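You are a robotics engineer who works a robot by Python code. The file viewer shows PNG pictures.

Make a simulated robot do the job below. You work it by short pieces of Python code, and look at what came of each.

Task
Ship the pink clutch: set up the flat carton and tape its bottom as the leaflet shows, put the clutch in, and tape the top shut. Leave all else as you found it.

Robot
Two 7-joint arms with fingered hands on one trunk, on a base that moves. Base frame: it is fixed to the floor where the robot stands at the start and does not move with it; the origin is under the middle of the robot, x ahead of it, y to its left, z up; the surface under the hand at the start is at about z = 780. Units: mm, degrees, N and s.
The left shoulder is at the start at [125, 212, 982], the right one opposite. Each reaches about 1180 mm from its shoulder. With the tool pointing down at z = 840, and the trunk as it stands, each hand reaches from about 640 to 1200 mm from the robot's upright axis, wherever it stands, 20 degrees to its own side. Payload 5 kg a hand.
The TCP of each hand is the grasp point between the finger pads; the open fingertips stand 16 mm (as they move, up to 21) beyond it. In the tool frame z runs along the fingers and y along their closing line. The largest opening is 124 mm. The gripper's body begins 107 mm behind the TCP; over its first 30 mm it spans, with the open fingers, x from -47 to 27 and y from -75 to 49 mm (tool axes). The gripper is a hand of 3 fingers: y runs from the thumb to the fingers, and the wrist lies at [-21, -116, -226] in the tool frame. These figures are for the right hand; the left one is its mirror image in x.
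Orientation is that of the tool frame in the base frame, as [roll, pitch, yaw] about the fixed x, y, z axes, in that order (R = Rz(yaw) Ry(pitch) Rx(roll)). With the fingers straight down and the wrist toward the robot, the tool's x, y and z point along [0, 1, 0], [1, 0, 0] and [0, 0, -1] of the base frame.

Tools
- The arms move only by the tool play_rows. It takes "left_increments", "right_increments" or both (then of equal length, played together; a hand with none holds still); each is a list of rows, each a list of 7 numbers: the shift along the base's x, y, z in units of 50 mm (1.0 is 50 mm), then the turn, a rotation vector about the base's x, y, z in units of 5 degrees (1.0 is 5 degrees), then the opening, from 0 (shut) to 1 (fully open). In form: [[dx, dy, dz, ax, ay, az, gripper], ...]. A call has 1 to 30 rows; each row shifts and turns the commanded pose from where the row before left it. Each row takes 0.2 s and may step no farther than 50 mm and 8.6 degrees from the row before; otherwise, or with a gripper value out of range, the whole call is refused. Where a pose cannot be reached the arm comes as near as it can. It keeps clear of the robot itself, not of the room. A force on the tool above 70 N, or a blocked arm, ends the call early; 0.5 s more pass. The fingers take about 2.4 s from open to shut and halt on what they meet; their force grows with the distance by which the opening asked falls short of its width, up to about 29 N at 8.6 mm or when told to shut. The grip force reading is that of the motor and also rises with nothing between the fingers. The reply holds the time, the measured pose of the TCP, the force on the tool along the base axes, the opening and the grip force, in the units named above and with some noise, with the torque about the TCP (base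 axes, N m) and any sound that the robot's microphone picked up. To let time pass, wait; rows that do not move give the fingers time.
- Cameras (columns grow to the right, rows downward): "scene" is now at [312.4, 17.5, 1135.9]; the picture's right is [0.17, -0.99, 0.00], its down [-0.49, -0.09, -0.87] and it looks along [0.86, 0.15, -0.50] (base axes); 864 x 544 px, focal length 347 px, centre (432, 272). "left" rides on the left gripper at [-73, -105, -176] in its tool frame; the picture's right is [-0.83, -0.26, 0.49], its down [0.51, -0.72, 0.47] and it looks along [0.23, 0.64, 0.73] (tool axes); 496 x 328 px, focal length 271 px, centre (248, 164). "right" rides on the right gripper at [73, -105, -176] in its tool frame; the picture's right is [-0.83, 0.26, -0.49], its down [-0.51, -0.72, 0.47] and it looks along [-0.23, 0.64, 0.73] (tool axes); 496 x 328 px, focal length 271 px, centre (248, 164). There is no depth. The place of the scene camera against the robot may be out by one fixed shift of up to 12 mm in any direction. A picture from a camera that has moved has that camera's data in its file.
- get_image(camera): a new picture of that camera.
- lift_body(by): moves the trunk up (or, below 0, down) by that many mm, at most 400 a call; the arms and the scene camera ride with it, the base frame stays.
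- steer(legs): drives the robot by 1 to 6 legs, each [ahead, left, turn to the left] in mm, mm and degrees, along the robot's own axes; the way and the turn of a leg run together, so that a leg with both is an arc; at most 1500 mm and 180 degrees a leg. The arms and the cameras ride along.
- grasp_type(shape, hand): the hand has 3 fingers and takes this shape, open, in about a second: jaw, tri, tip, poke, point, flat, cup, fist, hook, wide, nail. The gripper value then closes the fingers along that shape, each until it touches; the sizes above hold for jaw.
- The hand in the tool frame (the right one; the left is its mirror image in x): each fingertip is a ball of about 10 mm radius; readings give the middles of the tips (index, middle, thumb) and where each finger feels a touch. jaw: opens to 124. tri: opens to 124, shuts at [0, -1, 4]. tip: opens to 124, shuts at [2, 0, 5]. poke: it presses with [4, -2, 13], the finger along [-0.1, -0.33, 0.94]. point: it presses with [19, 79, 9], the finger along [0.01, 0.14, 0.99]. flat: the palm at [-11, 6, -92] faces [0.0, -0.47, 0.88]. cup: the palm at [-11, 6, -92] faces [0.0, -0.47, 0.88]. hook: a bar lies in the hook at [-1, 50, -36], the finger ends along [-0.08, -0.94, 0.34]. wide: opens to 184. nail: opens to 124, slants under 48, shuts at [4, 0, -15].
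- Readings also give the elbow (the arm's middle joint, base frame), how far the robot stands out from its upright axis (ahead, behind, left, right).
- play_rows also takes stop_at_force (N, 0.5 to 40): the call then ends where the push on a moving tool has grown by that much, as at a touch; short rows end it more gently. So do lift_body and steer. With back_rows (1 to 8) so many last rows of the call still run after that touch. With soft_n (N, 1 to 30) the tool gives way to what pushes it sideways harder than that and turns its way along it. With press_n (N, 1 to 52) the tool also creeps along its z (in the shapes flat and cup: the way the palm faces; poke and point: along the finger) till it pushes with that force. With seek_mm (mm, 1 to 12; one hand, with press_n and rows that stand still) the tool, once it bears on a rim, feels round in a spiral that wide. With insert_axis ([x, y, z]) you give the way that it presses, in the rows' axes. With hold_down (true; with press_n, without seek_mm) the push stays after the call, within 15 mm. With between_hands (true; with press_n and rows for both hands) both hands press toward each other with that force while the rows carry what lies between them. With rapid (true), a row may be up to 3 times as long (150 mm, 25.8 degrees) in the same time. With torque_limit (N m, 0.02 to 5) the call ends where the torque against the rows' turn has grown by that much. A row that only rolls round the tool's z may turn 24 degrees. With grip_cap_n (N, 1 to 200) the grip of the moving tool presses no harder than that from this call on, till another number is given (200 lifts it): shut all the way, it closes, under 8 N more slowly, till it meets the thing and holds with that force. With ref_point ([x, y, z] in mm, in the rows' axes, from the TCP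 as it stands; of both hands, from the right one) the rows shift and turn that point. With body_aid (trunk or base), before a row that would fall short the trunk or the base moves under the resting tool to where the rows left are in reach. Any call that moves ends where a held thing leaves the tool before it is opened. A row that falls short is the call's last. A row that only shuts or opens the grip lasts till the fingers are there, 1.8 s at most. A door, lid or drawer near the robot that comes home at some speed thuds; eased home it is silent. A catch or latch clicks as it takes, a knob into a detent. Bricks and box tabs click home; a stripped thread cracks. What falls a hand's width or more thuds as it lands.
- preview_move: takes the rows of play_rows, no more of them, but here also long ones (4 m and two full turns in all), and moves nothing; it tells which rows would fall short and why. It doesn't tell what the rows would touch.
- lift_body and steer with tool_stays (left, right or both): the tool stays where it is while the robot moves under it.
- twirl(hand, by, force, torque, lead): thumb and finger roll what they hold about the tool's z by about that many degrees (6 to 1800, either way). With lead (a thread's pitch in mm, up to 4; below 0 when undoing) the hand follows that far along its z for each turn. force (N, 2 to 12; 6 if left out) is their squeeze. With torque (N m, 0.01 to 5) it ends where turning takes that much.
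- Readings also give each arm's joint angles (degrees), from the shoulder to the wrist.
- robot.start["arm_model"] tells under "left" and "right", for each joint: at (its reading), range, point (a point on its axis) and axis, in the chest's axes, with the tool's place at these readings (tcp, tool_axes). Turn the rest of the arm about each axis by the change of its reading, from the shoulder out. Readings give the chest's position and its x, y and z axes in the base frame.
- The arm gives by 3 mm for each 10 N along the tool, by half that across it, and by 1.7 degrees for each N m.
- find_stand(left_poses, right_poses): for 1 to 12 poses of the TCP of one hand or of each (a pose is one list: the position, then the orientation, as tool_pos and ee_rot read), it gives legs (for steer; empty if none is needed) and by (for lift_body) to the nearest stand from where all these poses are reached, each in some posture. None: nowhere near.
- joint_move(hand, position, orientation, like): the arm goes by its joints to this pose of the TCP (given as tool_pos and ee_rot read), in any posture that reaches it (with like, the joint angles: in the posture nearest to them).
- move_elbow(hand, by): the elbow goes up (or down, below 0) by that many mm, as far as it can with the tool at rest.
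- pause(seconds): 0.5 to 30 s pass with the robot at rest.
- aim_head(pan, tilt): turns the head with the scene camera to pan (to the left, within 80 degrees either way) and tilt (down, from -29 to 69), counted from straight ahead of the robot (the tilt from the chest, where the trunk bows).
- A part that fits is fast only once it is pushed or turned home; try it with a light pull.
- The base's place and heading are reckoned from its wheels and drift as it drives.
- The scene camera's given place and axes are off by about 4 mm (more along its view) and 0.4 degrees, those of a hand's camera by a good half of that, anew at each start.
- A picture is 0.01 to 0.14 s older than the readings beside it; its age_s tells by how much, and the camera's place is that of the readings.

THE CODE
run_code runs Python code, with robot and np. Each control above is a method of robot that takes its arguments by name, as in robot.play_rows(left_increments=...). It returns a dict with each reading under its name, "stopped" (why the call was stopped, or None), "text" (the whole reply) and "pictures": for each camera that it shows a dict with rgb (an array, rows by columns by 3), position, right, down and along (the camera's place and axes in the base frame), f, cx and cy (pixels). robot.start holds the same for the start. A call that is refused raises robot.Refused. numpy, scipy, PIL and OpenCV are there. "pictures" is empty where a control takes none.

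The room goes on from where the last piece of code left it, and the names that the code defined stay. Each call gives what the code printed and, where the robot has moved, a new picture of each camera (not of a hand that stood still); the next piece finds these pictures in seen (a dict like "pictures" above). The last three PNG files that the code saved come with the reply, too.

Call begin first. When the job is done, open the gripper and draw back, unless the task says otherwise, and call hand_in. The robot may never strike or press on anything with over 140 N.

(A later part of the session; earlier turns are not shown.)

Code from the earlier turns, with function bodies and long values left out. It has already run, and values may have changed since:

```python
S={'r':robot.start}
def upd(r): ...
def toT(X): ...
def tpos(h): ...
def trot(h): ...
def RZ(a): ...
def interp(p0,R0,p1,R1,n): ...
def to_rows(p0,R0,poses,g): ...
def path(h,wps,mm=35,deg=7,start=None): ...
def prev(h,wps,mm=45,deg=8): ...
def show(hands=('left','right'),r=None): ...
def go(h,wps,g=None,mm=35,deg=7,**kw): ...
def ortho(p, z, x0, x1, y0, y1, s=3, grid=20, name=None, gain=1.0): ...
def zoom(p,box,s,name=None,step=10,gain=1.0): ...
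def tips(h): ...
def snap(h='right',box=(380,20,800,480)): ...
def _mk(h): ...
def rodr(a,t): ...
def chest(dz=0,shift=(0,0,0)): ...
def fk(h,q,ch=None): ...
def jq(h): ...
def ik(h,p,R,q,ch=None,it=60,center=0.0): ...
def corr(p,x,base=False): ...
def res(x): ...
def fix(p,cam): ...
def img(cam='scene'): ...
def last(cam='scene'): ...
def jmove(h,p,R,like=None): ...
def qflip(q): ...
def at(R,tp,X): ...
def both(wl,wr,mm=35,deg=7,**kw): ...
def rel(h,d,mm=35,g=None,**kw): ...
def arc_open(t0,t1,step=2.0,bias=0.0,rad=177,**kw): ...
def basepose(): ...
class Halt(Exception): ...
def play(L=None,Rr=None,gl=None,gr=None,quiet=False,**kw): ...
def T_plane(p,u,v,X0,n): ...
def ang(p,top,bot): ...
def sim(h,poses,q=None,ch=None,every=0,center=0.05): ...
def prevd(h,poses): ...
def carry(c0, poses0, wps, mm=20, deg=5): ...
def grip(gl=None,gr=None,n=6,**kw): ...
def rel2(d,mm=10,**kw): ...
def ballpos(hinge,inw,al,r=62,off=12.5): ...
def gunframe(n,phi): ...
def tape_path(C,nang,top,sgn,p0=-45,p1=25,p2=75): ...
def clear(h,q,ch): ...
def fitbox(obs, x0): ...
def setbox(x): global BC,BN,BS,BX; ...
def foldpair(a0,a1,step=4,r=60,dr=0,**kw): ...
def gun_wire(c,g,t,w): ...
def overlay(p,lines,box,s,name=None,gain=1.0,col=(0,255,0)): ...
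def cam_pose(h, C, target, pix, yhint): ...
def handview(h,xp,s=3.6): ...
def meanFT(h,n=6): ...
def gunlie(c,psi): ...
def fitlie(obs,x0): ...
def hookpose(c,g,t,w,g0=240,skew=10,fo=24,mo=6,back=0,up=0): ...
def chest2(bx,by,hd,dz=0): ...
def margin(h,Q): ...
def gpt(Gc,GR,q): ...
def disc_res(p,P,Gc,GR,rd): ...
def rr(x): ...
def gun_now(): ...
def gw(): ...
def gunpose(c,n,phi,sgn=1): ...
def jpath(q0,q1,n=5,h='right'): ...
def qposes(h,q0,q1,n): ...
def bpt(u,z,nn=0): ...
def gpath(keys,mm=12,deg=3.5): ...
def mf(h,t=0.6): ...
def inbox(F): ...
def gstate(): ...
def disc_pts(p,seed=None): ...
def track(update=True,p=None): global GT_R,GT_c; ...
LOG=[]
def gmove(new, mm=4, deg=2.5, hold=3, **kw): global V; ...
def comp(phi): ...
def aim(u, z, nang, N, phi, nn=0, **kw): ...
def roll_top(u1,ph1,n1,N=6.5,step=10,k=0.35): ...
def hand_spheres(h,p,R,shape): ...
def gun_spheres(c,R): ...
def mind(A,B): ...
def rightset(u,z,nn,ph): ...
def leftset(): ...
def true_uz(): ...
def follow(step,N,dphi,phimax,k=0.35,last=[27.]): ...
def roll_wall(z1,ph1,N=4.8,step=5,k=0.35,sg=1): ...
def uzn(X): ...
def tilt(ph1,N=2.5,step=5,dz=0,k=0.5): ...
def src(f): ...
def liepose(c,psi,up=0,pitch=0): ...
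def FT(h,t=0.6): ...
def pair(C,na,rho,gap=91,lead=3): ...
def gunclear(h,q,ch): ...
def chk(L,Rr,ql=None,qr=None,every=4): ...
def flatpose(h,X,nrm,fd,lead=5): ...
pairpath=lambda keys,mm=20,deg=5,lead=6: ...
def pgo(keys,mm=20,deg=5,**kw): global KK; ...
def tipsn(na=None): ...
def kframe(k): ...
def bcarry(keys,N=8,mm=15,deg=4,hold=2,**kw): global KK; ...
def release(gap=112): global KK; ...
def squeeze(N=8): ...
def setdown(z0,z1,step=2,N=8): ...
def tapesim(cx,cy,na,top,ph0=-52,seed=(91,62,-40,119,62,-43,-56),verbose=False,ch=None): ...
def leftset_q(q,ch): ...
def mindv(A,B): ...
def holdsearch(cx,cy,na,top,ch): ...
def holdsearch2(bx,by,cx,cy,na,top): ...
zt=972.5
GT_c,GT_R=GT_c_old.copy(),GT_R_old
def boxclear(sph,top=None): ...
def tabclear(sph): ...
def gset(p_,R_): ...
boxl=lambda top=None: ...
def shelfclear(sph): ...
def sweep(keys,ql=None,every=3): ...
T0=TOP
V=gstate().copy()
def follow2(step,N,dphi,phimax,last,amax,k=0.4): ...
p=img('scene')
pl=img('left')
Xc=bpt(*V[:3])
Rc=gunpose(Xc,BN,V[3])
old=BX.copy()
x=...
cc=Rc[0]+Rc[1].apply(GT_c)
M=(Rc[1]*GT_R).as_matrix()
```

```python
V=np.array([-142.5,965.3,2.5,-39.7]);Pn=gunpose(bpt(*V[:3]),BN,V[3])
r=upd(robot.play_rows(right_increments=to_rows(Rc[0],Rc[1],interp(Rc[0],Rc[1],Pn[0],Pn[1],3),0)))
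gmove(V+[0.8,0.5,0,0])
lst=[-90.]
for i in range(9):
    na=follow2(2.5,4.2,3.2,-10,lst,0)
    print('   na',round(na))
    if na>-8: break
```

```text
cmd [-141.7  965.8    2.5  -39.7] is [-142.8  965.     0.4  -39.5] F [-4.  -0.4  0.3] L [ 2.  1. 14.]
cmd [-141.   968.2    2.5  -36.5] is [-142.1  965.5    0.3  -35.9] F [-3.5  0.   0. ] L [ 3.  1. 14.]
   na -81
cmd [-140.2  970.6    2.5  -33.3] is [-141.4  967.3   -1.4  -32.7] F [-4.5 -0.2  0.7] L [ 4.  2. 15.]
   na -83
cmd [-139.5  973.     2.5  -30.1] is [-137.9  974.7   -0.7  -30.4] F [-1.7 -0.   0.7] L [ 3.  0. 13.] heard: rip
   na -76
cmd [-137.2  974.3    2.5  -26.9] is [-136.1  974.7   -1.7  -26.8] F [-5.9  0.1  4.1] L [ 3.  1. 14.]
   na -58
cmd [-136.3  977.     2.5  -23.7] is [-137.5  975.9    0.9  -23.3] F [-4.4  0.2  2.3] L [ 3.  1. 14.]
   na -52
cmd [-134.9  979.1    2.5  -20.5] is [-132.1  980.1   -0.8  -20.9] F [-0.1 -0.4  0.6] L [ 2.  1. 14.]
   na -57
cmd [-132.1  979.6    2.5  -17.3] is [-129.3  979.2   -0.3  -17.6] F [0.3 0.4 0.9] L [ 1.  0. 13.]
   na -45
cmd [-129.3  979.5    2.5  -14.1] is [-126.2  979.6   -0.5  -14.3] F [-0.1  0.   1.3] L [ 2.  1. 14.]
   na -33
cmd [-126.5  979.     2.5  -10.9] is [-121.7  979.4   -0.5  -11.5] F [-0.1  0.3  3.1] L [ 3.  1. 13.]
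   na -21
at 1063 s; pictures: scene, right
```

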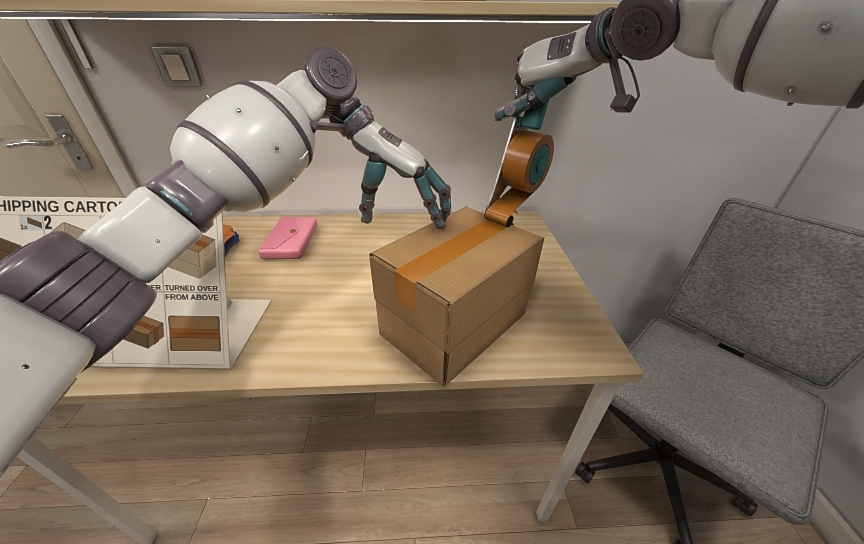

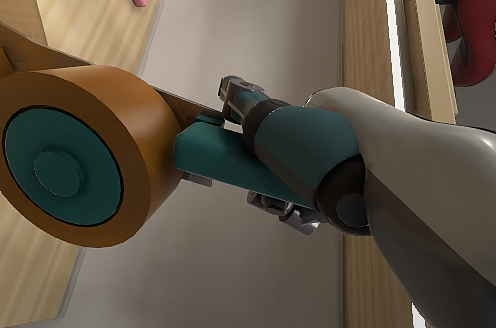

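```python
def retrack(level=True,n=None):
    global V
    Rc=gunpose(bpt(*V[:3]),BN,V[3]);track()
    cc=Rc[0]+Rc[1].apply(GT_c);M=(Rc[1]*GT_R).as_matrix();a=uzn(cc)
    V=np.array([a[0],a[1],a[2],np.degrees(np.arctan2(M[:,0]@BS,M[2,0]))])
    print('cmd roller',V,'axis yaw %.1f tilt %.1f'%(np.degrees(np.arctan2(M[1,2],M[0,2])),np.degrees(np.arcsin(M[2,2]))),'is',gstate())
    Pn=gunpose(bpt(*V[:3]),BN,V[3])
    r=upd(robot.play_rows(right_increments=to_rows(Rc[0],Rc[1],interp(Rc[0],Rc[1],Pn[0],Pn[1],3),0)))
retrack()
F=gmove(V+[0,0,0,2])
for i in range(3):
    if F[2]>5.5: break
    F=gmove(V+[0,-np.clip(0.35*(6.5-F[2]),0.5,1.5),0,0])
roll_top(-70,-4,V[2],N=6.5)
p=img('scene');pl=img('left');overlay(p,gw()+boxl(),(350,120,580,330),4.5,'z.png')
```

```text
track: roller moved (g,t,n) [-0.8 -9.4 -1.3] rot [1.6 0.3 2.2] rms 0.25
cmd roller [-117.2  980.     1.2  -13.1] axis yaw 44.7 tilt 0.6 is [-112.3  980.5   -1.7  -13.7]
cmd [-117.2  980.     1.2  -11.1] is [-115.5  980.4   -0.2  -11.1] F [0.1 0.1 0.7] L [ 2.  1. 16.]
cmd [-117.2  978.5    1.2  -11.1] is [-114.4  979.7   -2.3  -11.5] F [-0.4  0.3  2.7] L [ 2.  1. 14.]
cmd [-117.2  977.2    1.2  -11.1] is [-112.   978.5   -1.2  -11.8] F [-0.  -0.1  4. ] L [ 3.  1. 14.]
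cmd [-117.2  976.3    1.2  -11.1] is [-110.9  978.7   -2.7  -12. ] F [-0.7  0.1  5.5] L [ 3.  1. 12.]
cmd [-107.8  976.     1.2   -9.7] is [-100.9  980.2   -3.7  -10.9] F [-0.1 -0.3  4.7] L [ 2.  1. 14.] heard: rip
cmd [-98.3 975.4   1.2  -8.3] is [-91.5 979.1  -2.9  -9.3] F [-0.7 -0.   5.5] L [ 2.  1. 13.]
cmd [-88.9 975.    1.2  -6.8] is [-83.6 979.7  -3.4  -7.9] F [-0.7 -0.   6.6] L [ 1. -0. 13.] heard: rip
cmd [-79.4 975.1   1.2  -5.4] is [-72.8 979.   -2.8  -6.6] F [-1.1  0.3  8.7] L [ 2.  0. 14.]
cmd [-70.  975.8   1.2  -4. ] is [-64.3 979.   -0.2  -5.2] F [-0.9 -0.3  7.5] L [ 0. -0. 13.] heard: rip
at 1077 s; pictures: scene, right, z.png
```

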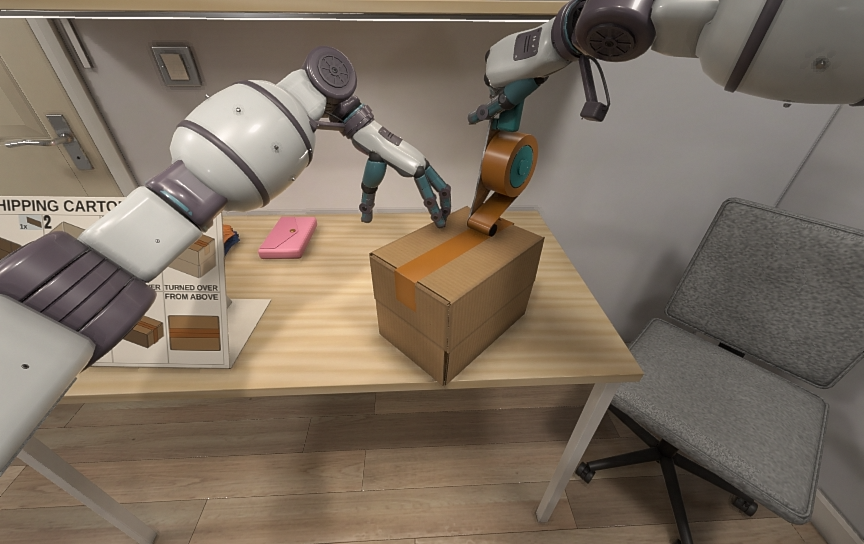

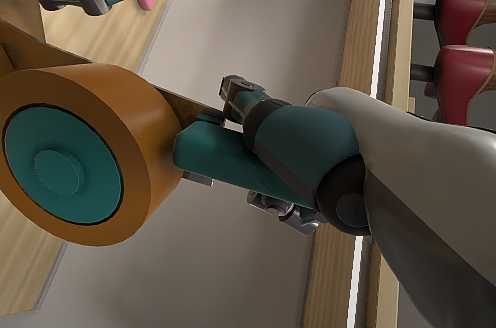

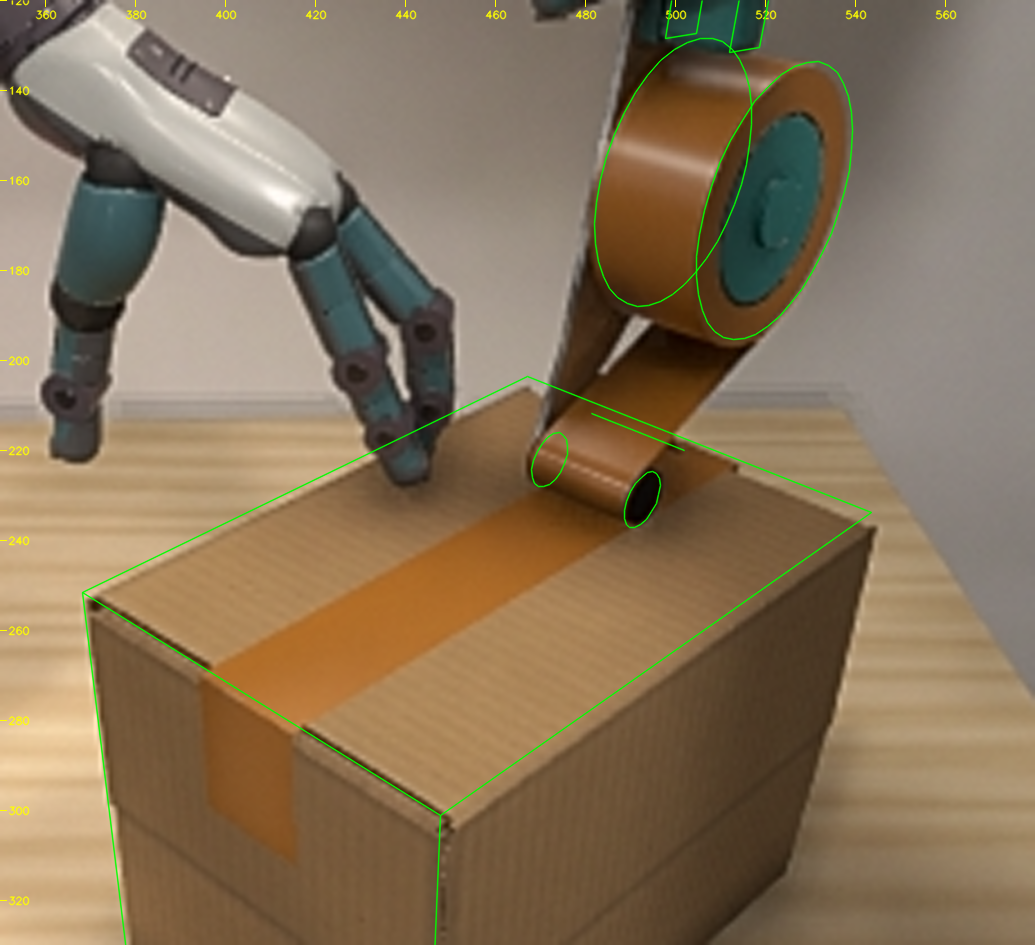

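```python
keys=[V,(0,T0+3,1.5,2),(110,T0+3,1.5,28),(122,T0+3,1.5,55),(140,T0-10,1.5,65),(141,T0-58,1.5,78),(141,T0-58,1.5,41)]
ps=sweep(keys,None,2);prevd('right',gpath(keys,30,8))
roll_top(0,2,1.5,N=6.5)
```

```text
[-53. 976.   1.] -2 [137, 49, -88, 105, 51, -48, -18] arm 217 shelf shelf 85 box -13 tab 181 left 60
[-18. 976.   1.] 1 [134, 48, -83, 110, 45, -55, -15] arm 253 shelf shelf 109 box -12 tab 181 left 38
[ 18. 976.   2.] 6 [133, 45, -80, 116, 38, -64, -13] arm 300 shelf shelf 144 box -12 tab 181 left 26
[ 55. 976.   2.] 15 [132, 39, -79, 123, 30, -75, -13] arm 358 shelf shelf 192 box -12 tab 181 left 22
[ 92. 976.   2.] 24 [132, 32, -81, 128, 22, -85, -14] arm 371 table shelf 243 box -12 tab 182 left 43
[112. 976.   2.] 33 [132, 25, -85, 131, 14, -94, -16] arm 360 table shelf 276 box -12 tab 182 left 44
[117. 976.   2.] 44 [132, 19, -90, 132, 5, -101, -22] arm 340 table shelf 294 box -12 tab 182 left 39
[122. 976.   1.] 55 [130, 13, -95, 132, -5, -107, -29] arm 317 table shelf 314 box -12 tab 182 left 46
[140. 964.   2.] 65 [125, 7, -101, 131, -17, -111, -38] arm 289 table shelf 348 box -8 tab 169 left 24
[141. 931.   2.] 74 [116, 5, -106, 128, -33, -110, -48] arm 227 table shelf 382 box -7 tab 136 left 37
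[141. 915.   2.] 73 [106, 8, -100, 127, -40, -104, -55] arm 158 table shelf 391 box -7 tab 120 left 43
[141. 916.   2.] 62 [98, 10, -87, 130, -36, -99, -57] arm 126 table shelf 372 box -7 tab 120 left 28
[141. 916.   2.] 52 [93, 10, -75, 132, -29, -97, -58] arm 112 table shelf 355 box -7 tab 120 left 37
[141. 916.   2.] 41 [90, 9, -63, 133, -21, -96, -58] arm 107 table shelf 339 box -7 tab 121 left 37
[141. 916.   2.] 41 [90, 9, -63, 133, -21, -96, -58] arm 107 table shelf 339 box -7 tab 121 left 37
worst 2.0496968074475917e-05
right ['every row is in reach']
cmd [-60.  976.1   1.3  -3.1] is [-53.2 979.4  -1.6  -4.2] F [-0.5  0.3  7.6] L [ 1. -0. 13.]
cmd [-50.  976.5   1.3  -2.3] is [-44.4 979.9  -1.   -3.3] F [-0.6 -0.1  7.5] L [ 1.  1. 13.]
cmd [-40.  976.9   1.3  -1.4] is [-33.8 980.2  -0.5  -2.3] F [-0.5 -0.   5.1] L [ 1.  0. 13.] heard: rip
cmd [-30.  976.4   1.4  -0.6] is [-22.7 979.8  -1.6  -1.8] F [-0.6  0.2  8.2] L [ 1. -0. 13.] heard: rip
cmd [-20.  977.    1.4   0.3] is [-15.  979.9  -2.   -0.6] F [-0.3  0.5  7.4] L [ 1.  1. 13.]
cmd [-10.  977.3   1.5   1.1] is [ -5.4 979.7  -2.2   0.4] F [-0.7  0.7  7.4] L [-1. -1. 13.]
cmd [  0.  977.6   1.5   2. ] is [  5.8 980.4  -0.4   1.1] F [-0.2  0.1  5.4] L [-0.  1. 13.] heard: rip
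at 1089 s; pictures: scene, right
```

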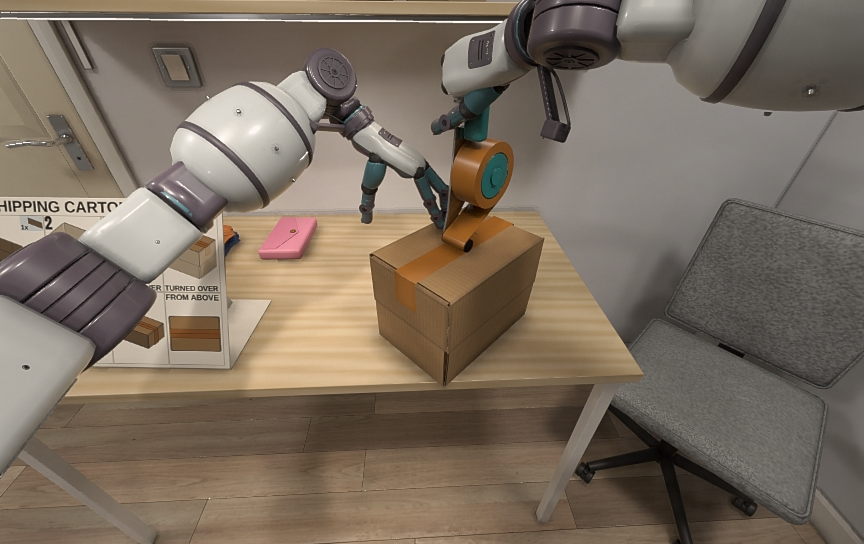

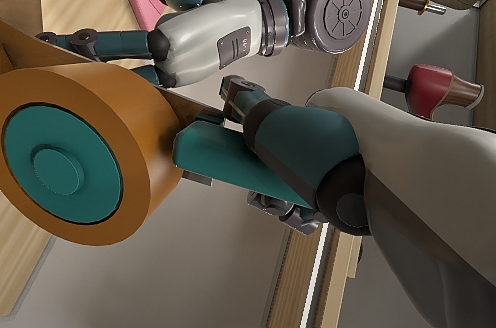

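```python
roll_top(104,28,2.5,N=6.5)
print(jq('right').round())
for v,g_,F in LOG[53:91]: print(v,g_,F)
```

```text
cmd [ 10.4 977.2   1.6   4.6] is [ 13.3 978.7  -1.5   3.7] F [-0.3  0.1  7.4] L [ 0.  1. 14.]
cmd [ 20.8 977.5   1.7   7.2] is [ 24.6 979.1  -1.1   6.7] F [-0.4 -0.3  7.1] L [-1. -0. 14.] heard: rip
cmd [ 31.2 977.7   1.8   9.8] is [ 36.6 979.9   0.    9.3] F [-0.2 -0.1  8.1] L [-1. -0. 13.]
cmd [ 41.6 978.3   1.9  12.4] is [ 45.2 980.4  -1.3  12.1] F [-0.5 -0.1  6.3] L [ 1.  1. 13.] heard: rip
cmd [ 52.  978.2   2.   15. ] is [ 55.  980.1   0.1  14.6] F [-0.3  0.4  7.3] L [ 0.  1. 15.]
cmd [ 62.4 978.5   2.1  17.6] is [ 63.  980.   -1.3  17.5] F [-0.8  0.4  9.7] L [ 1.  1. 15.] heard: rip
cmd [ 72.8 979.6   2.2  20.2] is [ 74.7 980.   -2.3  20.1] F [-0.1  0.3  7.4] L [ 1. -0. 13.]
cmd [ 83.2 979.9   2.3  22.8] is [ 84.7 980.2  -0.3  22.7] F [-0.1  0.1  3.7] L [ 1.  1. 14.] heard: rip
cmd [ 93.6 979.    2.4  25.4] is [ 96.3 979.9  -2.9  25.7] F [-0.1  0.6  9. ] L [ 1.  0. 14.]
cmd [104.  979.9   2.5  28. ] is [104.4 980.4  -1.6  28.2] F [-0.6  0.3  5.4] L [ 1.  0. 13.]
[ 151.   28. -101.  130.   25.  -84.    2.]
[ 89.  981.2   1.8  21.4] [ 87.4 979.3   1.6  21.1] [-0.5 -0.2  6.9]
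[ 99.5 981.3   1.6  24.7] [ 98.8 979.1   2.9  24.5] [-0.4  0.   7.3]
[110.  981.6   1.5  28. ] [105.6 980.7   3.4  28.2] [-0.4  0.1  5.3]
[110.  981.6   1.5  28. ] [107.1 979.7   1.4  28.1] [-0.2 -0.3  4.2]
[113.5 977.2   1.5  36. ] [111.7 978.3   2.7  36.2] [0.3 0.5 9. ]
[118.3 977.6   1.5  44. ] [114.2 977.8   0.4  44.8] [-0.4 -0.1  7. ]
[122.5 977.7   1.5  52. ] [120.4 977.    2.4  52.6] [-0.3  0.1  6. ]
[126.4 977.8   1.5  58. ] [129.4 974.5   2.3  57.6] [ 2.8 -0.2  5.5]
[128.6 976.7   1.5  60. ] [130.6 974.5   1.7  59.7] [2.4 0.5 5.8]
[131.  975.7   1.5  62. ] [132.7 969.7   4.2  60.9] [ 1.3 -0.   0.4]
[131.9 973.1   1.5  64. ] [130.9 969.2   3.9  63.4] [1.2 0.2 0.3]
[132.2 970.3   1.5  66. ] [131.8 965.8   3.2  65.6] [ 1.7  0.2 -0.3]
[132.  967.5   1.5  68. ] [132.7 964.3   4.8  67.7] [ 1.1 -0.1  0.1]
[131.1 964.8   1.5  70. ] [132.7 960.8   3.7  69.3] [2.  0.1 0.3]
[130.1 962.3   1.5  72. ] [130.9 958.1   1.9  71.3] [ 3.1 -0.   0.1]
[129.1 963.3   1.5  76. ] [130.3 957.5   3.4  75. ] [ 4.  -0.2  0.3]
[128.8 959.7   1.5  77.2] [131.2 953.8   2.5  76.3] [ 3.8 -0.3  0.5]
[128.4 956.    1.5  78.4] [130.3 949.1   1.   77.3] [ 4.1 -0.2  0.4]
[128.2 952.3   1.5  79.6] [129.8 946.6   1.7  78.5] [ 4.9 -0.2  0.1]
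[128.2 948.7   1.5  80.8] [128.9 941.5   2.5  79.9] [ 4.5 -0.2  0.3]
[128.1 945.    1.5  82. ] [128.1 937.9   2.7  81. ] [4.3 0.3 0.2]
[128.  940.    1.5  82. ] [128.3 932.6   1.6  80.9] [5.5 0.2 0.5]
[128.2 935.    1.5  82. ] [129.1 928.2   2.7  81. ] [4.4 0.2 0.3]
[128.1 930.    1.5  82. ] [128.3 923.8   1.8  81. ] [ 5.3 -0.1  0.6]
[128.2 925.    1.5  82. ] [128.9 918.7   1.9  81.1] [ 4.  -0.1  0. ]
[127.9 920.    1.5  82. ] [129.3 913.6   3.   80.8] [ 5.4 -0.   0.4]
[128.1 915.    1.5  82. ] [129.4 907.    2.2  80.9] [4.4 0.3 0.3]
[129.1 914.6   1.5  76.7] [127.3 909.5   3.1  76.4] [ 1.8 -0.1 -0.1]
[128.8 914.1   1.5  71.4] [128.9 909.1   2.7  71. ] [ 2.4 -0.1  0.1]
[128.7 913.7   1.5  66.1] [128.7 909.9   2.7  65.7] [2.4 0.1 0.3]
[128.7 913.3   1.5  60.9] [127.3 909.9   2.9  60.8] [1.7 0.  0.1]
[128.2 912.9   1.5  55.6] [128.2 910.2   3.4  55.3] [ 2.5 -0.4  0.1]
[128.3 912.4   1.5  50.3] [128.2 909.1   3.   50.2] [ 2.1 -0.2  0.5]
[128.1 912.    1.5  45. ] [126.8 909.    1.6  45. ] [ 2.   0.  -0.1]
[127.8 912.    1.5  43. ] [127.6 908.9   2.9  43. ] [1.8 0.1 0.1]
[127.4 912.    1.5  41. ] [127.9 908.4   3.7  40.9] [ 3.8 -0.1  0.9]
[135.4 912.    1.5  41. ] [132.1 907.4   3.4  41.3] [-0.1  0.1  0.1]
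[152.4 912.    1.5  71. ] [150.5 906.9   4.   71. ] [ 0.2 -0.3 -0. ]
at 1104 s; pictures: scene, right
```

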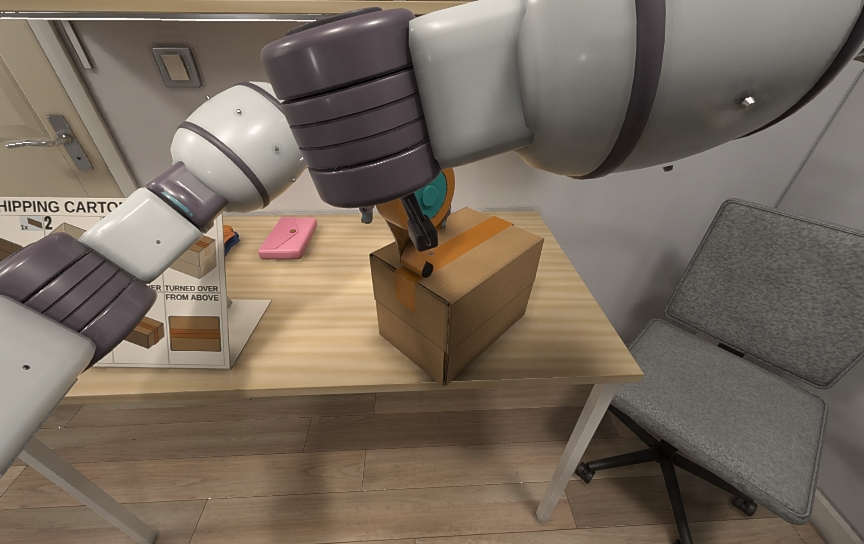

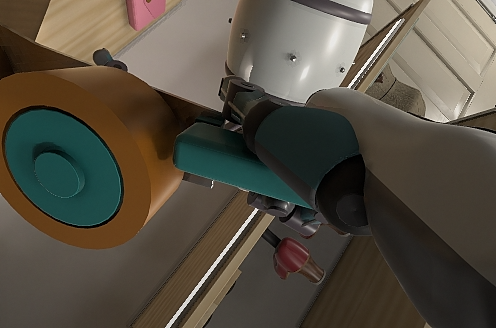

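```python
roll_top(120,33,3,N=4.5,step=5.5)
lst=[0.]
for i in range(14):
    na=follow2(2.3,3.2,4.0,76,lst,90,k=0.35)
    print('   na',round(na),jq('right').round())
    if lst[0]>=86 and LOG[-1][2][0]>2: break
```

```text
cmd [109.3 980.2   2.7  29.7] is [110.1 981.1   0.6  29.9] F [-0.2  0.1  5.6] L [ 0.  0. 14.] heard: rip
cmd [114.7 980.6   2.8  31.3] is [116.  981.2  -0.5  31.5] F [-0.1  0.   5.1] L [ 1. -0. 13.]
cmd [120.  980.8   3.   33. ] is [119.7 980.8   1.1  33.4] F [-0.1  0.3  5.1] L [ 2.  2. 14.]
cmd [122.4 981.1   3.   37. ] is [123.2 981.6   0.3  37.2] F [0.6 0.3 4.4] L [ 1.  0. 14.]
   na 3 [ 152.   21. -103.  132.   21.  -93.    1.]
cmd [124.7 980.8   3.   41. ] is [126.9 980.4   2.3  40.6] F [ 1.1 -0.2  0.9] L [ 2.  2. 14.]
   na 13 [ 153.   18. -105.  132.   19.  -96.    1.]
cmd [126.4 979.1   3.   45. ] is [128.  977.3   0.7  44.8] F [ 1.9 -0.1  1.4] L [ 1.  1. 13.]
   na 25 [ 153.   14. -107.  132.   17.  -99.    0.]
cmd [126.9 976.8   3.   49. ] is [131.4 977.3   0.3  48.7] F [4.1 0.1 6.1] L [ 1.  2. 16.]
   na 63 [ 151.   12. -107.  132.   14. -103.   -3.]
cmd [129.3 975.4   3.   53. ] is [131.9 976.8   0.7  53. ] F [4.  0.  6.8] L [-0.  1. 13.]
   na 58 [ 151.    9. -109.  132.   11. -106.   -5.]
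cmd [131.7 974.2   3.   57. ] is [133.5 976.7   1.6  57.3] F [ 2.7 -0.   4.8] L [-1.  2. 15.]
   na 53 [ 150.    6. -110.  132.    8. -109.   -7.]
cmd [133.8 972.9   3.   61. ] is [136.3 971.1   1.1  60.8] F [ 0.9  0.2 -0.1] L [ 1.  1. 16.]
   na 48 [ 149.    3. -113.  132.    6. -111.   -8.]
cmd [134.  970.4   3.   65. ] is [135.2 970.7   2.3  65.2] F [ 1.5 -0.   0.2] L [ 0.  0. 14.]
   na 60 [ 146.    1. -114.  131.    1. -114.  -13.]
cmd [133.9 968.    3.   69. ] is [135.8 967.8   2.8  69.1] F [0.5 0.2 0.6] L [-0.  1. 14.]
   na 72 [ 133.    4. -109.  130.  -14. -114.  -30.]
cmd [133.  965.7   3.   73. ] is [135.7 964.    2.3  72.9] F [ 2.3 -0.2  0.3] L [ 1.  1. 15.]
   na 84 [ 128.    4. -110.  129.  -21. -114.  -37.]
cmd [132.7 963.4   3.   76. ] is [134.  962.5   2.1  75.7] F [ 2.2 -0.2 -0. ] L [ 0.  1. 14.] heard: rip
   na 90 [ 126.    4. -110.  129.  -25. -113.  -41.]
at 1126 s; pictures: scene, right
```

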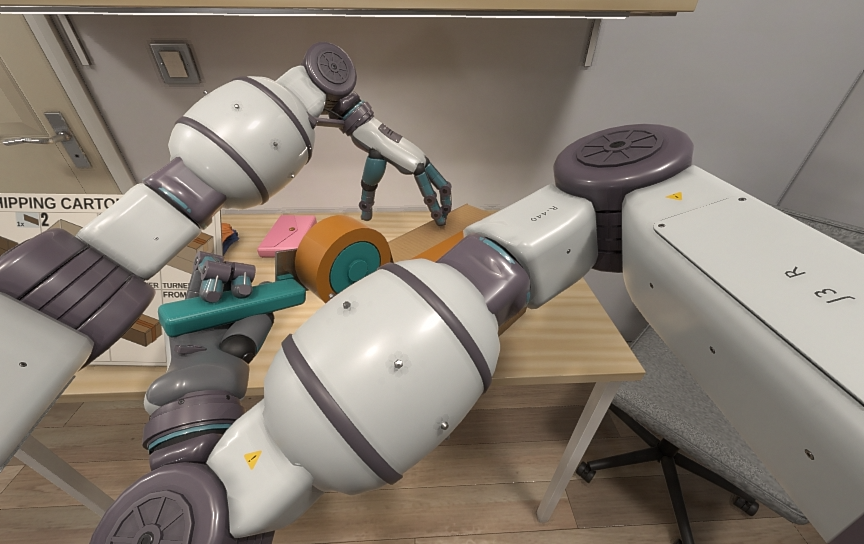

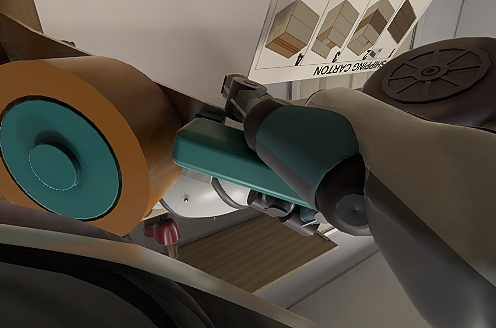

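```python
gmove(V+[-0.9,0,0,0])
roll_wall(T0-59,74,N=4.3,step=5)
print(jq('right').round(),mindv(leftset(),gset(tpos('right'),trot('right'))))
tilt(46,N=2.5,step=5.5,dz=-2)
```

```text
cmd [131.8 963.4   3.   76. ] is [134.9 961.9   2.3  75.7] F [ 2.9 -0.1  0.2] L [-1.  0. 14.] heard: rip
cmd [131.3 958.5   3.   75.8] is [135.4 955.3   1.2  75.2] F [4.7 0.  0.9] L [-0.  0. 15.]
cmd [131.5 953.7   3.   75.6] is [134.5 951.9   1.1  75.2] F [3.7 0.1 0.3] L [-2.  2. 15.]
cmd [131.3 948.8   3.   75.4] is [133.9 948.6   0.9  75.2] F [ 4.  -0.3 -0.1] L [-0. -0. 13.]
cmd [131.2 943.9   3.   75.2] is [135.1 940.6   0.4  74.6] F [ 3.8 -0.2  0.2] L [-1.  0. 15.] heard: rip
cmd [131. 939.   3.  75.] is [133.5 936.6   1.7  74.5] F [ 3.3 -0.1  0.1] L [-1.  0. 14.]
cmd [130.7 934.1   3.   74.8] is [133.5 932.3   2.2  74.2] F [5.3 0.  0.4] L [-2.  1. 13.]
cmd [131.  929.2   3.   74.6] is [134.5 926.9   2.4  73.8] F [3.9 0.3 0.2] L [-1.  0. 13.]
cmd [130.9 924.3   3.   74.4] is [134.  924.    1.4  74. ] F [ 4.7 -0.2  0.5] L [-1.  1. 14.]
cmd [131.  919.4   3.   74.2] is [134.  917.6   1.6  73.8] F [ 4.6 -0.1  0.6] L [-2. -0. 14.]
cmd [131.1 914.5   3.   74. ] is [133.5 914.5   2.5  73.6] F [3.4 0.1 0.3] L [-2. -0. 14.]
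[100.  10. -95. 128. -44. -98. -60.] 45.910602209583615
cmd [131.6 914.1   3.   68.4] is [132.8 910.9   2.5  68.2] F [ 2.4 -0.1 -0.2] L [-1.  1. 15.]
cmd [131.5 913.7   3.   62.8] is [132.3 912.3   2.3  62.9] F [2.3 0.1 0.2] L [-1. -0. 14.]
cmd [131.4 913.3   3.   57.2] is [133.  914.2   1.6  57.2] F [2.1 0.1 0.3] L [-1.  2. 15.]
cmd [131.2 912.9   3.   51.6] is [130.4 913.3   4.1  51.8] F [ 1.2  0.  -0. ] L [-1.  1. 14.]
cmd [130.5 912.5   3.   46. ] is [130.5 912.3   2.   46. ] F [2.  0.1 0. ] L [-1.  1. 14.]
at 1149 s; pictures: scene, right
```

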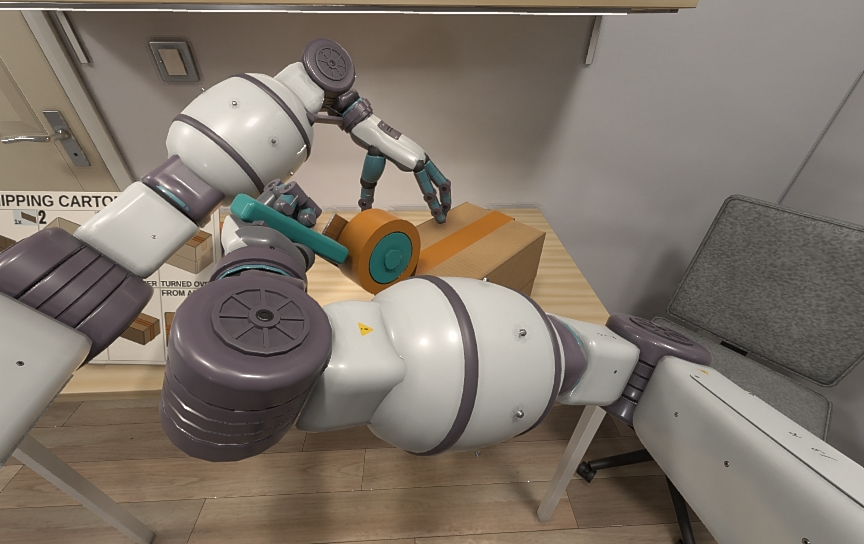

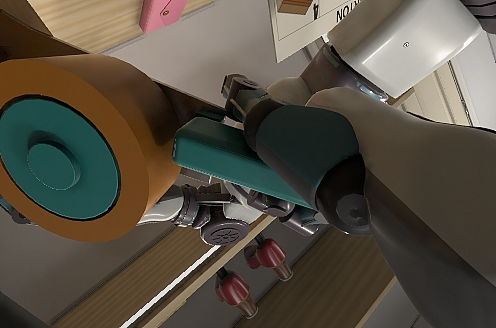

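```python
def cut(phmin=33,N=2.6):
    F=LOG[-1][2]
    while V[3]>phmin:
        F=gmove([V[0]+np.clip(0.4*(F[0]-N),-0.8,1.0),V[1],V[2],V[3]-2],mm=2.5,deg=1.5)
        if 'snap' in S['r']['text']: return True
        if F[0]>8: break
    return False
print(cut())
```

```text
cmd [130.3 912.5   3.   44. ] is [129.9 912.    1.5  44. ] F [2.5 0.1 0.5] L [-1.  0. 15.] heard: snap
True
at 1152 s; pictures: scene, right
```

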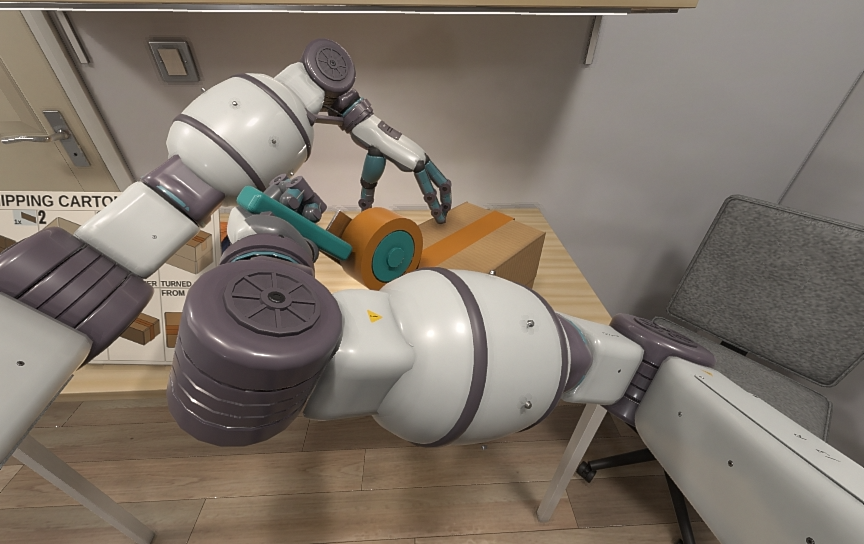

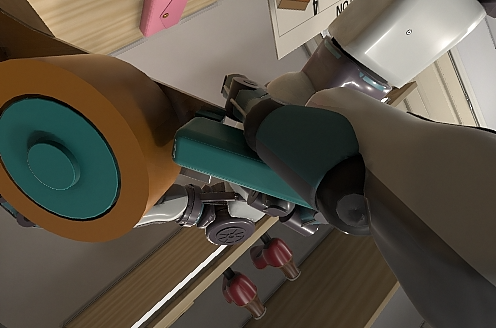

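```python
gmove(V+[9,0,0,0]);gmove(V+[14,0,-3,2])
keys=[V,(162,950,-40,36),(150,1020,-80,22),(0,1030,-150,0)]
ps=sweep(keys,None,2);prevd('right',ps)
```

```text
cmd [139.3 912.5   3.   44. ] is [140.  912.5   2.6  44.2] F [-0.3  0.1 -0. ] L [-0.  0. 15.]
cmd [153.3 912.5   0.   46. ] is [153.3 913.5  -2.2  46.6] F [-0.  -0.1  0.2] L [-0. -0. 14.]
[156. 925. -13.] 43 [92, 7, -64, 135, -22, -101, -60] arm 100 table shelf 352 box 8 tab 130 left 60
[162. 950. -40.] 36 [91, 5, -55, 138, -16, -105, -63] arm 99 table shelf 347 box 14 tab 155 left 84
[157. 978. -56.] 30 [93, 3, -46, 138, -9, -108, -65] arm 102 table shelf 333 box 10 tab 183 left 100
[ 152. 1006.  -72.] 25 [95, 2, -38, 138, -1, -112, -64] arm 113 table shelf 320 box 23 tab 211 left 118
[ 133. 1021.  -88.] 20 [97, 5, -30, 137, 7, -113, -62] arm 123 table shelf 306 box 33 tab 226 left 142
[ 100. 1023. -103.] 15 [97, 11, -24, 135, 17, -110, -58] arm 128 table shelf 289 box 35 tab 228 left 143
[  67. 1026. -119.] 10 [97, 18, -20, 132, 27, -106, -54] arm 141 table shelf 263 box 39 tab 231 left 150
[  33. 1028. -134.] 5 [96, 26, -17, 129, 36, -101, -51] arm 160 table shelf 237 box 46 tab 233 left 166
[   0. 1030. -150.] 0 [96, 32, -14, 124, 44, -95, -49] arm 189 table shelf 211 box 57 tab 235 left 185
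[   0. 1030. -150.] 0 [96, 32, -14, 124, 44, -95, -49] arm 189 table shelf 211 box 57 tab 235 left 185
worst 3.208942427158563e-05
right ['every row is in reach']
at 1157 s; pictures: scene, right
```

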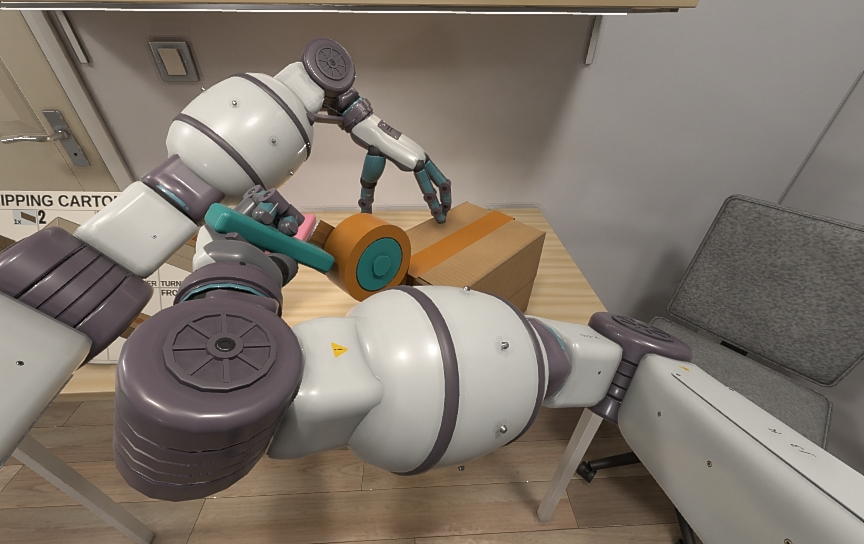

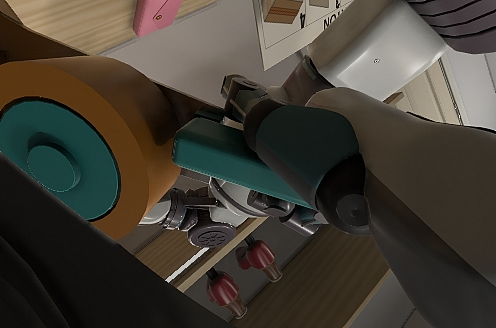

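```python
keys=[V,(168,950,-40,38),(162,1020,-85,23),(0,1035,-165,0)]
ps=gpath(keys,12,3);p0,R0=gunpose(bpt(*V[:3]),BN,V[3]);rows=to_rows(p0,R0,ps,0);print(len(rows))
for i in range(0,len(rows),30): r=upd(robot.play_rows(right_increments=rows[i:i+30]));print(r['stopped'],'out of reach' in r['text'])
show(['right'])
rel('left',[0,0,12],mm=4,quiet=True);rel('left',[-20,0,45],mm=15)
p=img('scene');zoom(p,(350,170,580,400),4.5,'z.png')
```

```text
28
None False
t 1165.3 stopped: None
  R [ 670.1 -283.6 1256.6] z [0.85, -0.35, -0.39] y [0.39, 0.92, 0.0] F [-0.5  0.6 -3.6] T [-0.01, -0.22, -0.02] gap 1.3 gf 28.6 hook J [94, 27, -8, 126, 40, -101, -54] elb [ 411. -464.  949.]
   > left_still pressing with: 14
   > left_touch: [-, [10.8, 75.0, 15.3], -]
   > right_touch: [[11.5, -5.5, -65.2], [-11.5, -1.1, -72.3], [29.0, -6.6, -84.6]]
t 1167.6 stopped: None
  L [ 759.1  -20.  1037.5] z [0.0, 0.0, -1.0] y [-0.17, -0.98, -0.0] F [ 0.1 -0.2  0.9] T [-0.01, -0.0, -0.02] gap 115.5 gf 0.0 jaw J [113, 22, -54, 70, 99, -95, -51] elb [ 470.  323. 1077.]
   > right_touch: [[11.9, -6.2, -65.3], [-11.9, -1.4, -72.0], [29.1, -7.3, -83.7]]
at 1168 s; pictures: scene, right, left, z.png
```

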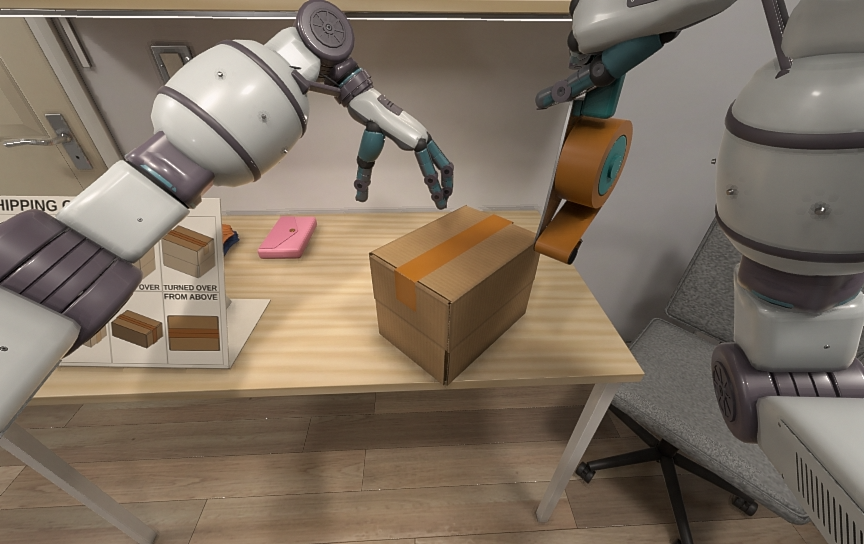

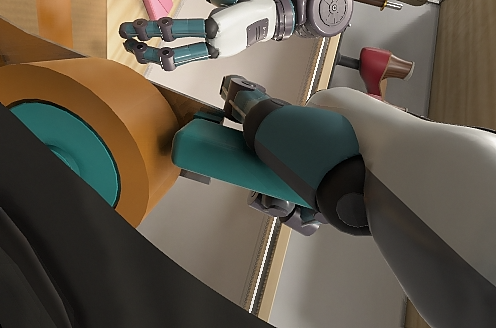

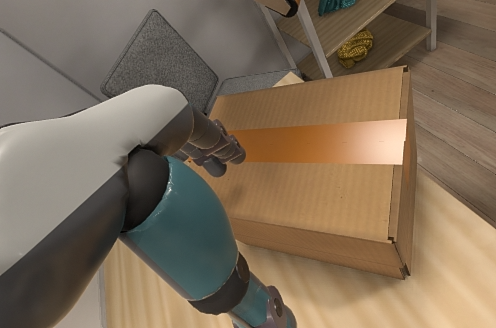

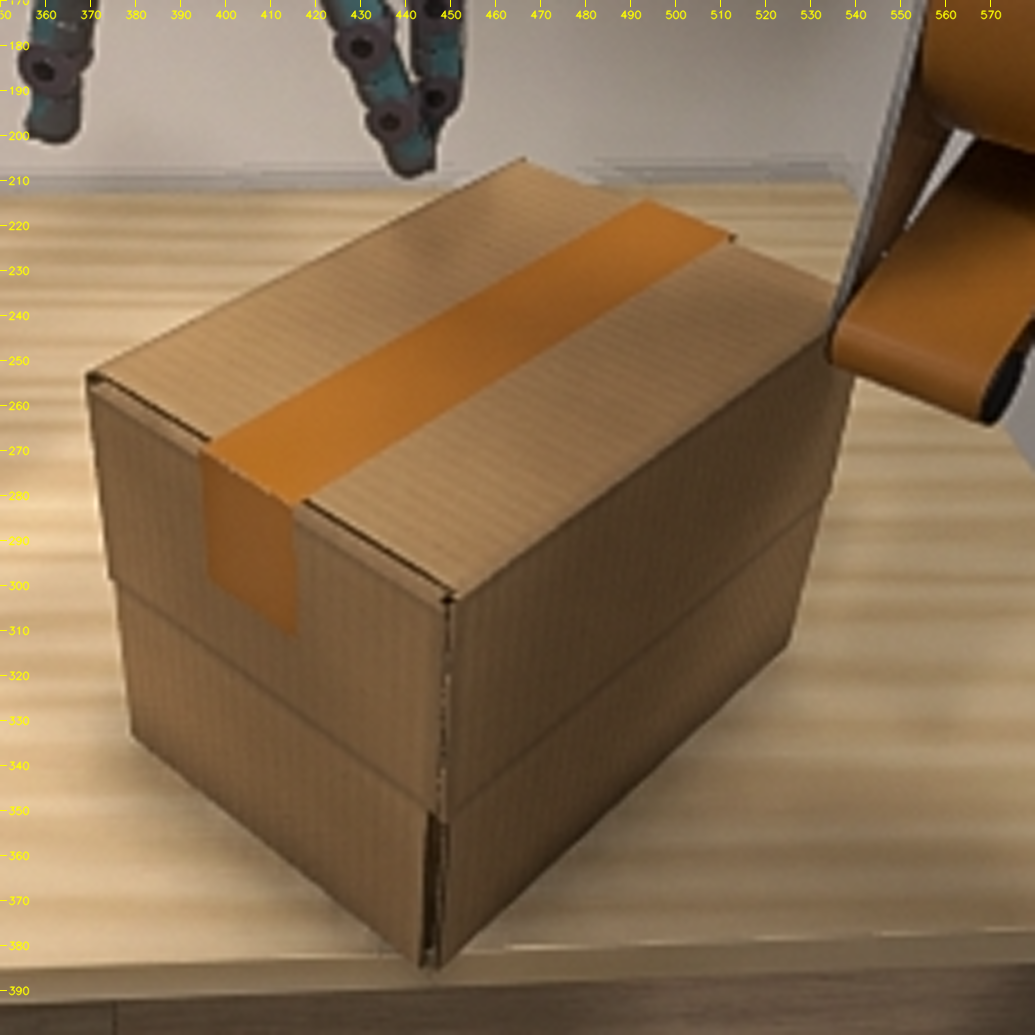

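```python
pr=img('right');ch=chest()
camT=np.array([73,-105,-176.]);ax=[trot('right').inv().apply(toT(pr[k])) for k in('right','down','along')]
def camview(P,X):
    c=P[0]+P[1].apply(camT);d=P[1].inv().apply(X-c);return np.array([248+271*(d@ax[0])/(d@ax[2]),164+271*(d@ax[1])/(d@ax[2])]),c
res=[]
for u in(-200,-240,-280):
  for z in(830,870,910):
    for nn in(-200,-150,-100):
      for ph in(-10,5,20):
        for dy in(0,20,40):
          P=gunpose(bpt(u,z,nn),RZ(dy).apply(BN),ph);X=bpt(-132,940,0);uv,c=camview(P,X)
          if not(10<uv[0]<330 and 8<uv[1]<55): continue
          q,e1,e2,_=ik('right',P[0],P[1],[115,45,-60,80,80,-55,-50],ch,it=25)
          if max(e1,e2)>1: continue
          g_=gset(*P);v=(c-X)/np.linalg.norm(c-X)
          res.append((round(-v@BS,2),u,z,nn,ph,dy,uv.round().tolist(),round(min(clear('right',q,ch)[0],shelfclear(g_),boxclear(g_),tabclear(g_))),q.round().astype(int).tolist(),P[0].round().tolist()))
res.sort(key=lambda x:-x[0])
for x in res[:8]: print(x)
```

```text
(np.float64(0.66), -240, 830, -100, -10, 40, [191.0, 11.0], 35, [104, 43, -47, 62, 115, -65, -121], [932.0, -348.0, 1029.0])
(np.float64(0.66), -280, 830, -150, -10, 40, [211.0, 19.0], 35, [104, 45, -45, 58, 117, -69, -125], [923.0, -411.0, 1029.0])
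(np.float64(0.64), -280, 870, -150, -10, 40, [180.0, 17.0], 75, [107, 45, -45, 57, 117, -71, -123], [923.0, -411.0, 1069.0])
(np.float64(0.62), -240, 870, -100, -10, 40, [153.0, 9.0], 68, [107, 42, -47, 61, 114, -67, -118], [932.0, -348.0, 1069.0])
(np.float64(0.61), -280, 910, -150, -10, 40, [150.0, 16.0], 70, [111, 44, -45, 56, 116, -73, -121], [923.0, -411.0, 1109.0])
(np.float64(0.6), -280, 830, -200, -10, 40, [220.0, 48.0], 35, [101, 51, -44, 63, 120, -70, -125], [887.0, -445.0, 1029.0])
(np.float64(0.6), -280, 830, -100, 5, 40, [208.0, 13.0], 35, [97, 50, -42, 74, 117, -56, -131], [904.0, -370.0, 1057.0])
(np.float64(0.59), -240, 830, -150, -10, 40, [204.0, 46.0], 35, [101, 48, -45, 68, 117, -65, -120], [896.0, -382.0, 1029.0])
at 1170 s; pictures: none, as the robot has not moved
```

```python
W=[gunpose(bpt(-150,1000,-190),RZ(15).apply(BN),-5),gunpose(bpt(-260,885,-165),RZ(40).apply(BN),-10)]
ps=path('right',W,25,4);Q,w=sim('right',ps,every=4)
print(min(min(shelfclear(gset(*x)),boxclear(gset(*x)),tabclear(gset(*x))) for x in ps),min(clear('right',q,ch)[0] for q in Q));prevd('right',ps)
play(Rr=ps)
pr=img('right');zoom(pr,(0,0,330,200),4,'z.png',20,1.5)
```

```text
0 [ 91.  30.  -7. 123.  45. -96. -56.] err 0 0 elb [ 389. -490.  947.] wr [ 461. -340. 1358.]
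4 [ 89.  39.  -7. 110.  62. -82. -67.] err 0 0 elb [ 348. -550.  957.] wr [ 540. -440. 1341.]
8 [ 90.  41.  -9.  93.  78. -77. -86.] err 0 0 elb [ 342. -561.  966.] wr [ 631. -518. 1299.]
12 [  95.   37.  -14.   71.   91.  -82. -109.] err 0 0 elb [ 373. -537.  984.] wr [ 738. -568. 1232.]
13 [  97.   36.  -15.   64.   93.  -84. -115.] err 0 0 elb [ 385. -527.  995.] wr [ 766. -579. 1215.]
69.21416947187743 98.51128658365221
right ['every row is in reach']
t 1175.7 stopped: None
  R [ 899.4 -405.2 1083.7] z [0.79, 0.29, -0.54] y [-0.3, 0.95, 0.07] F [ 1.2 -0.5 -4.3] T [0.12, -0.3, 0.0] gap 1.3 gf 28.3 hook J [96, 27, 0, 64, 79, -93, -116] elb [ 414. -469.  972.]
   > right_touch: [[12.4, -5.4, -65.1], [-12.3, -1.1, -72.0], [28.7, -8.1, -84.5]]
at 1176 s; pictures: scene, right, z.png
```

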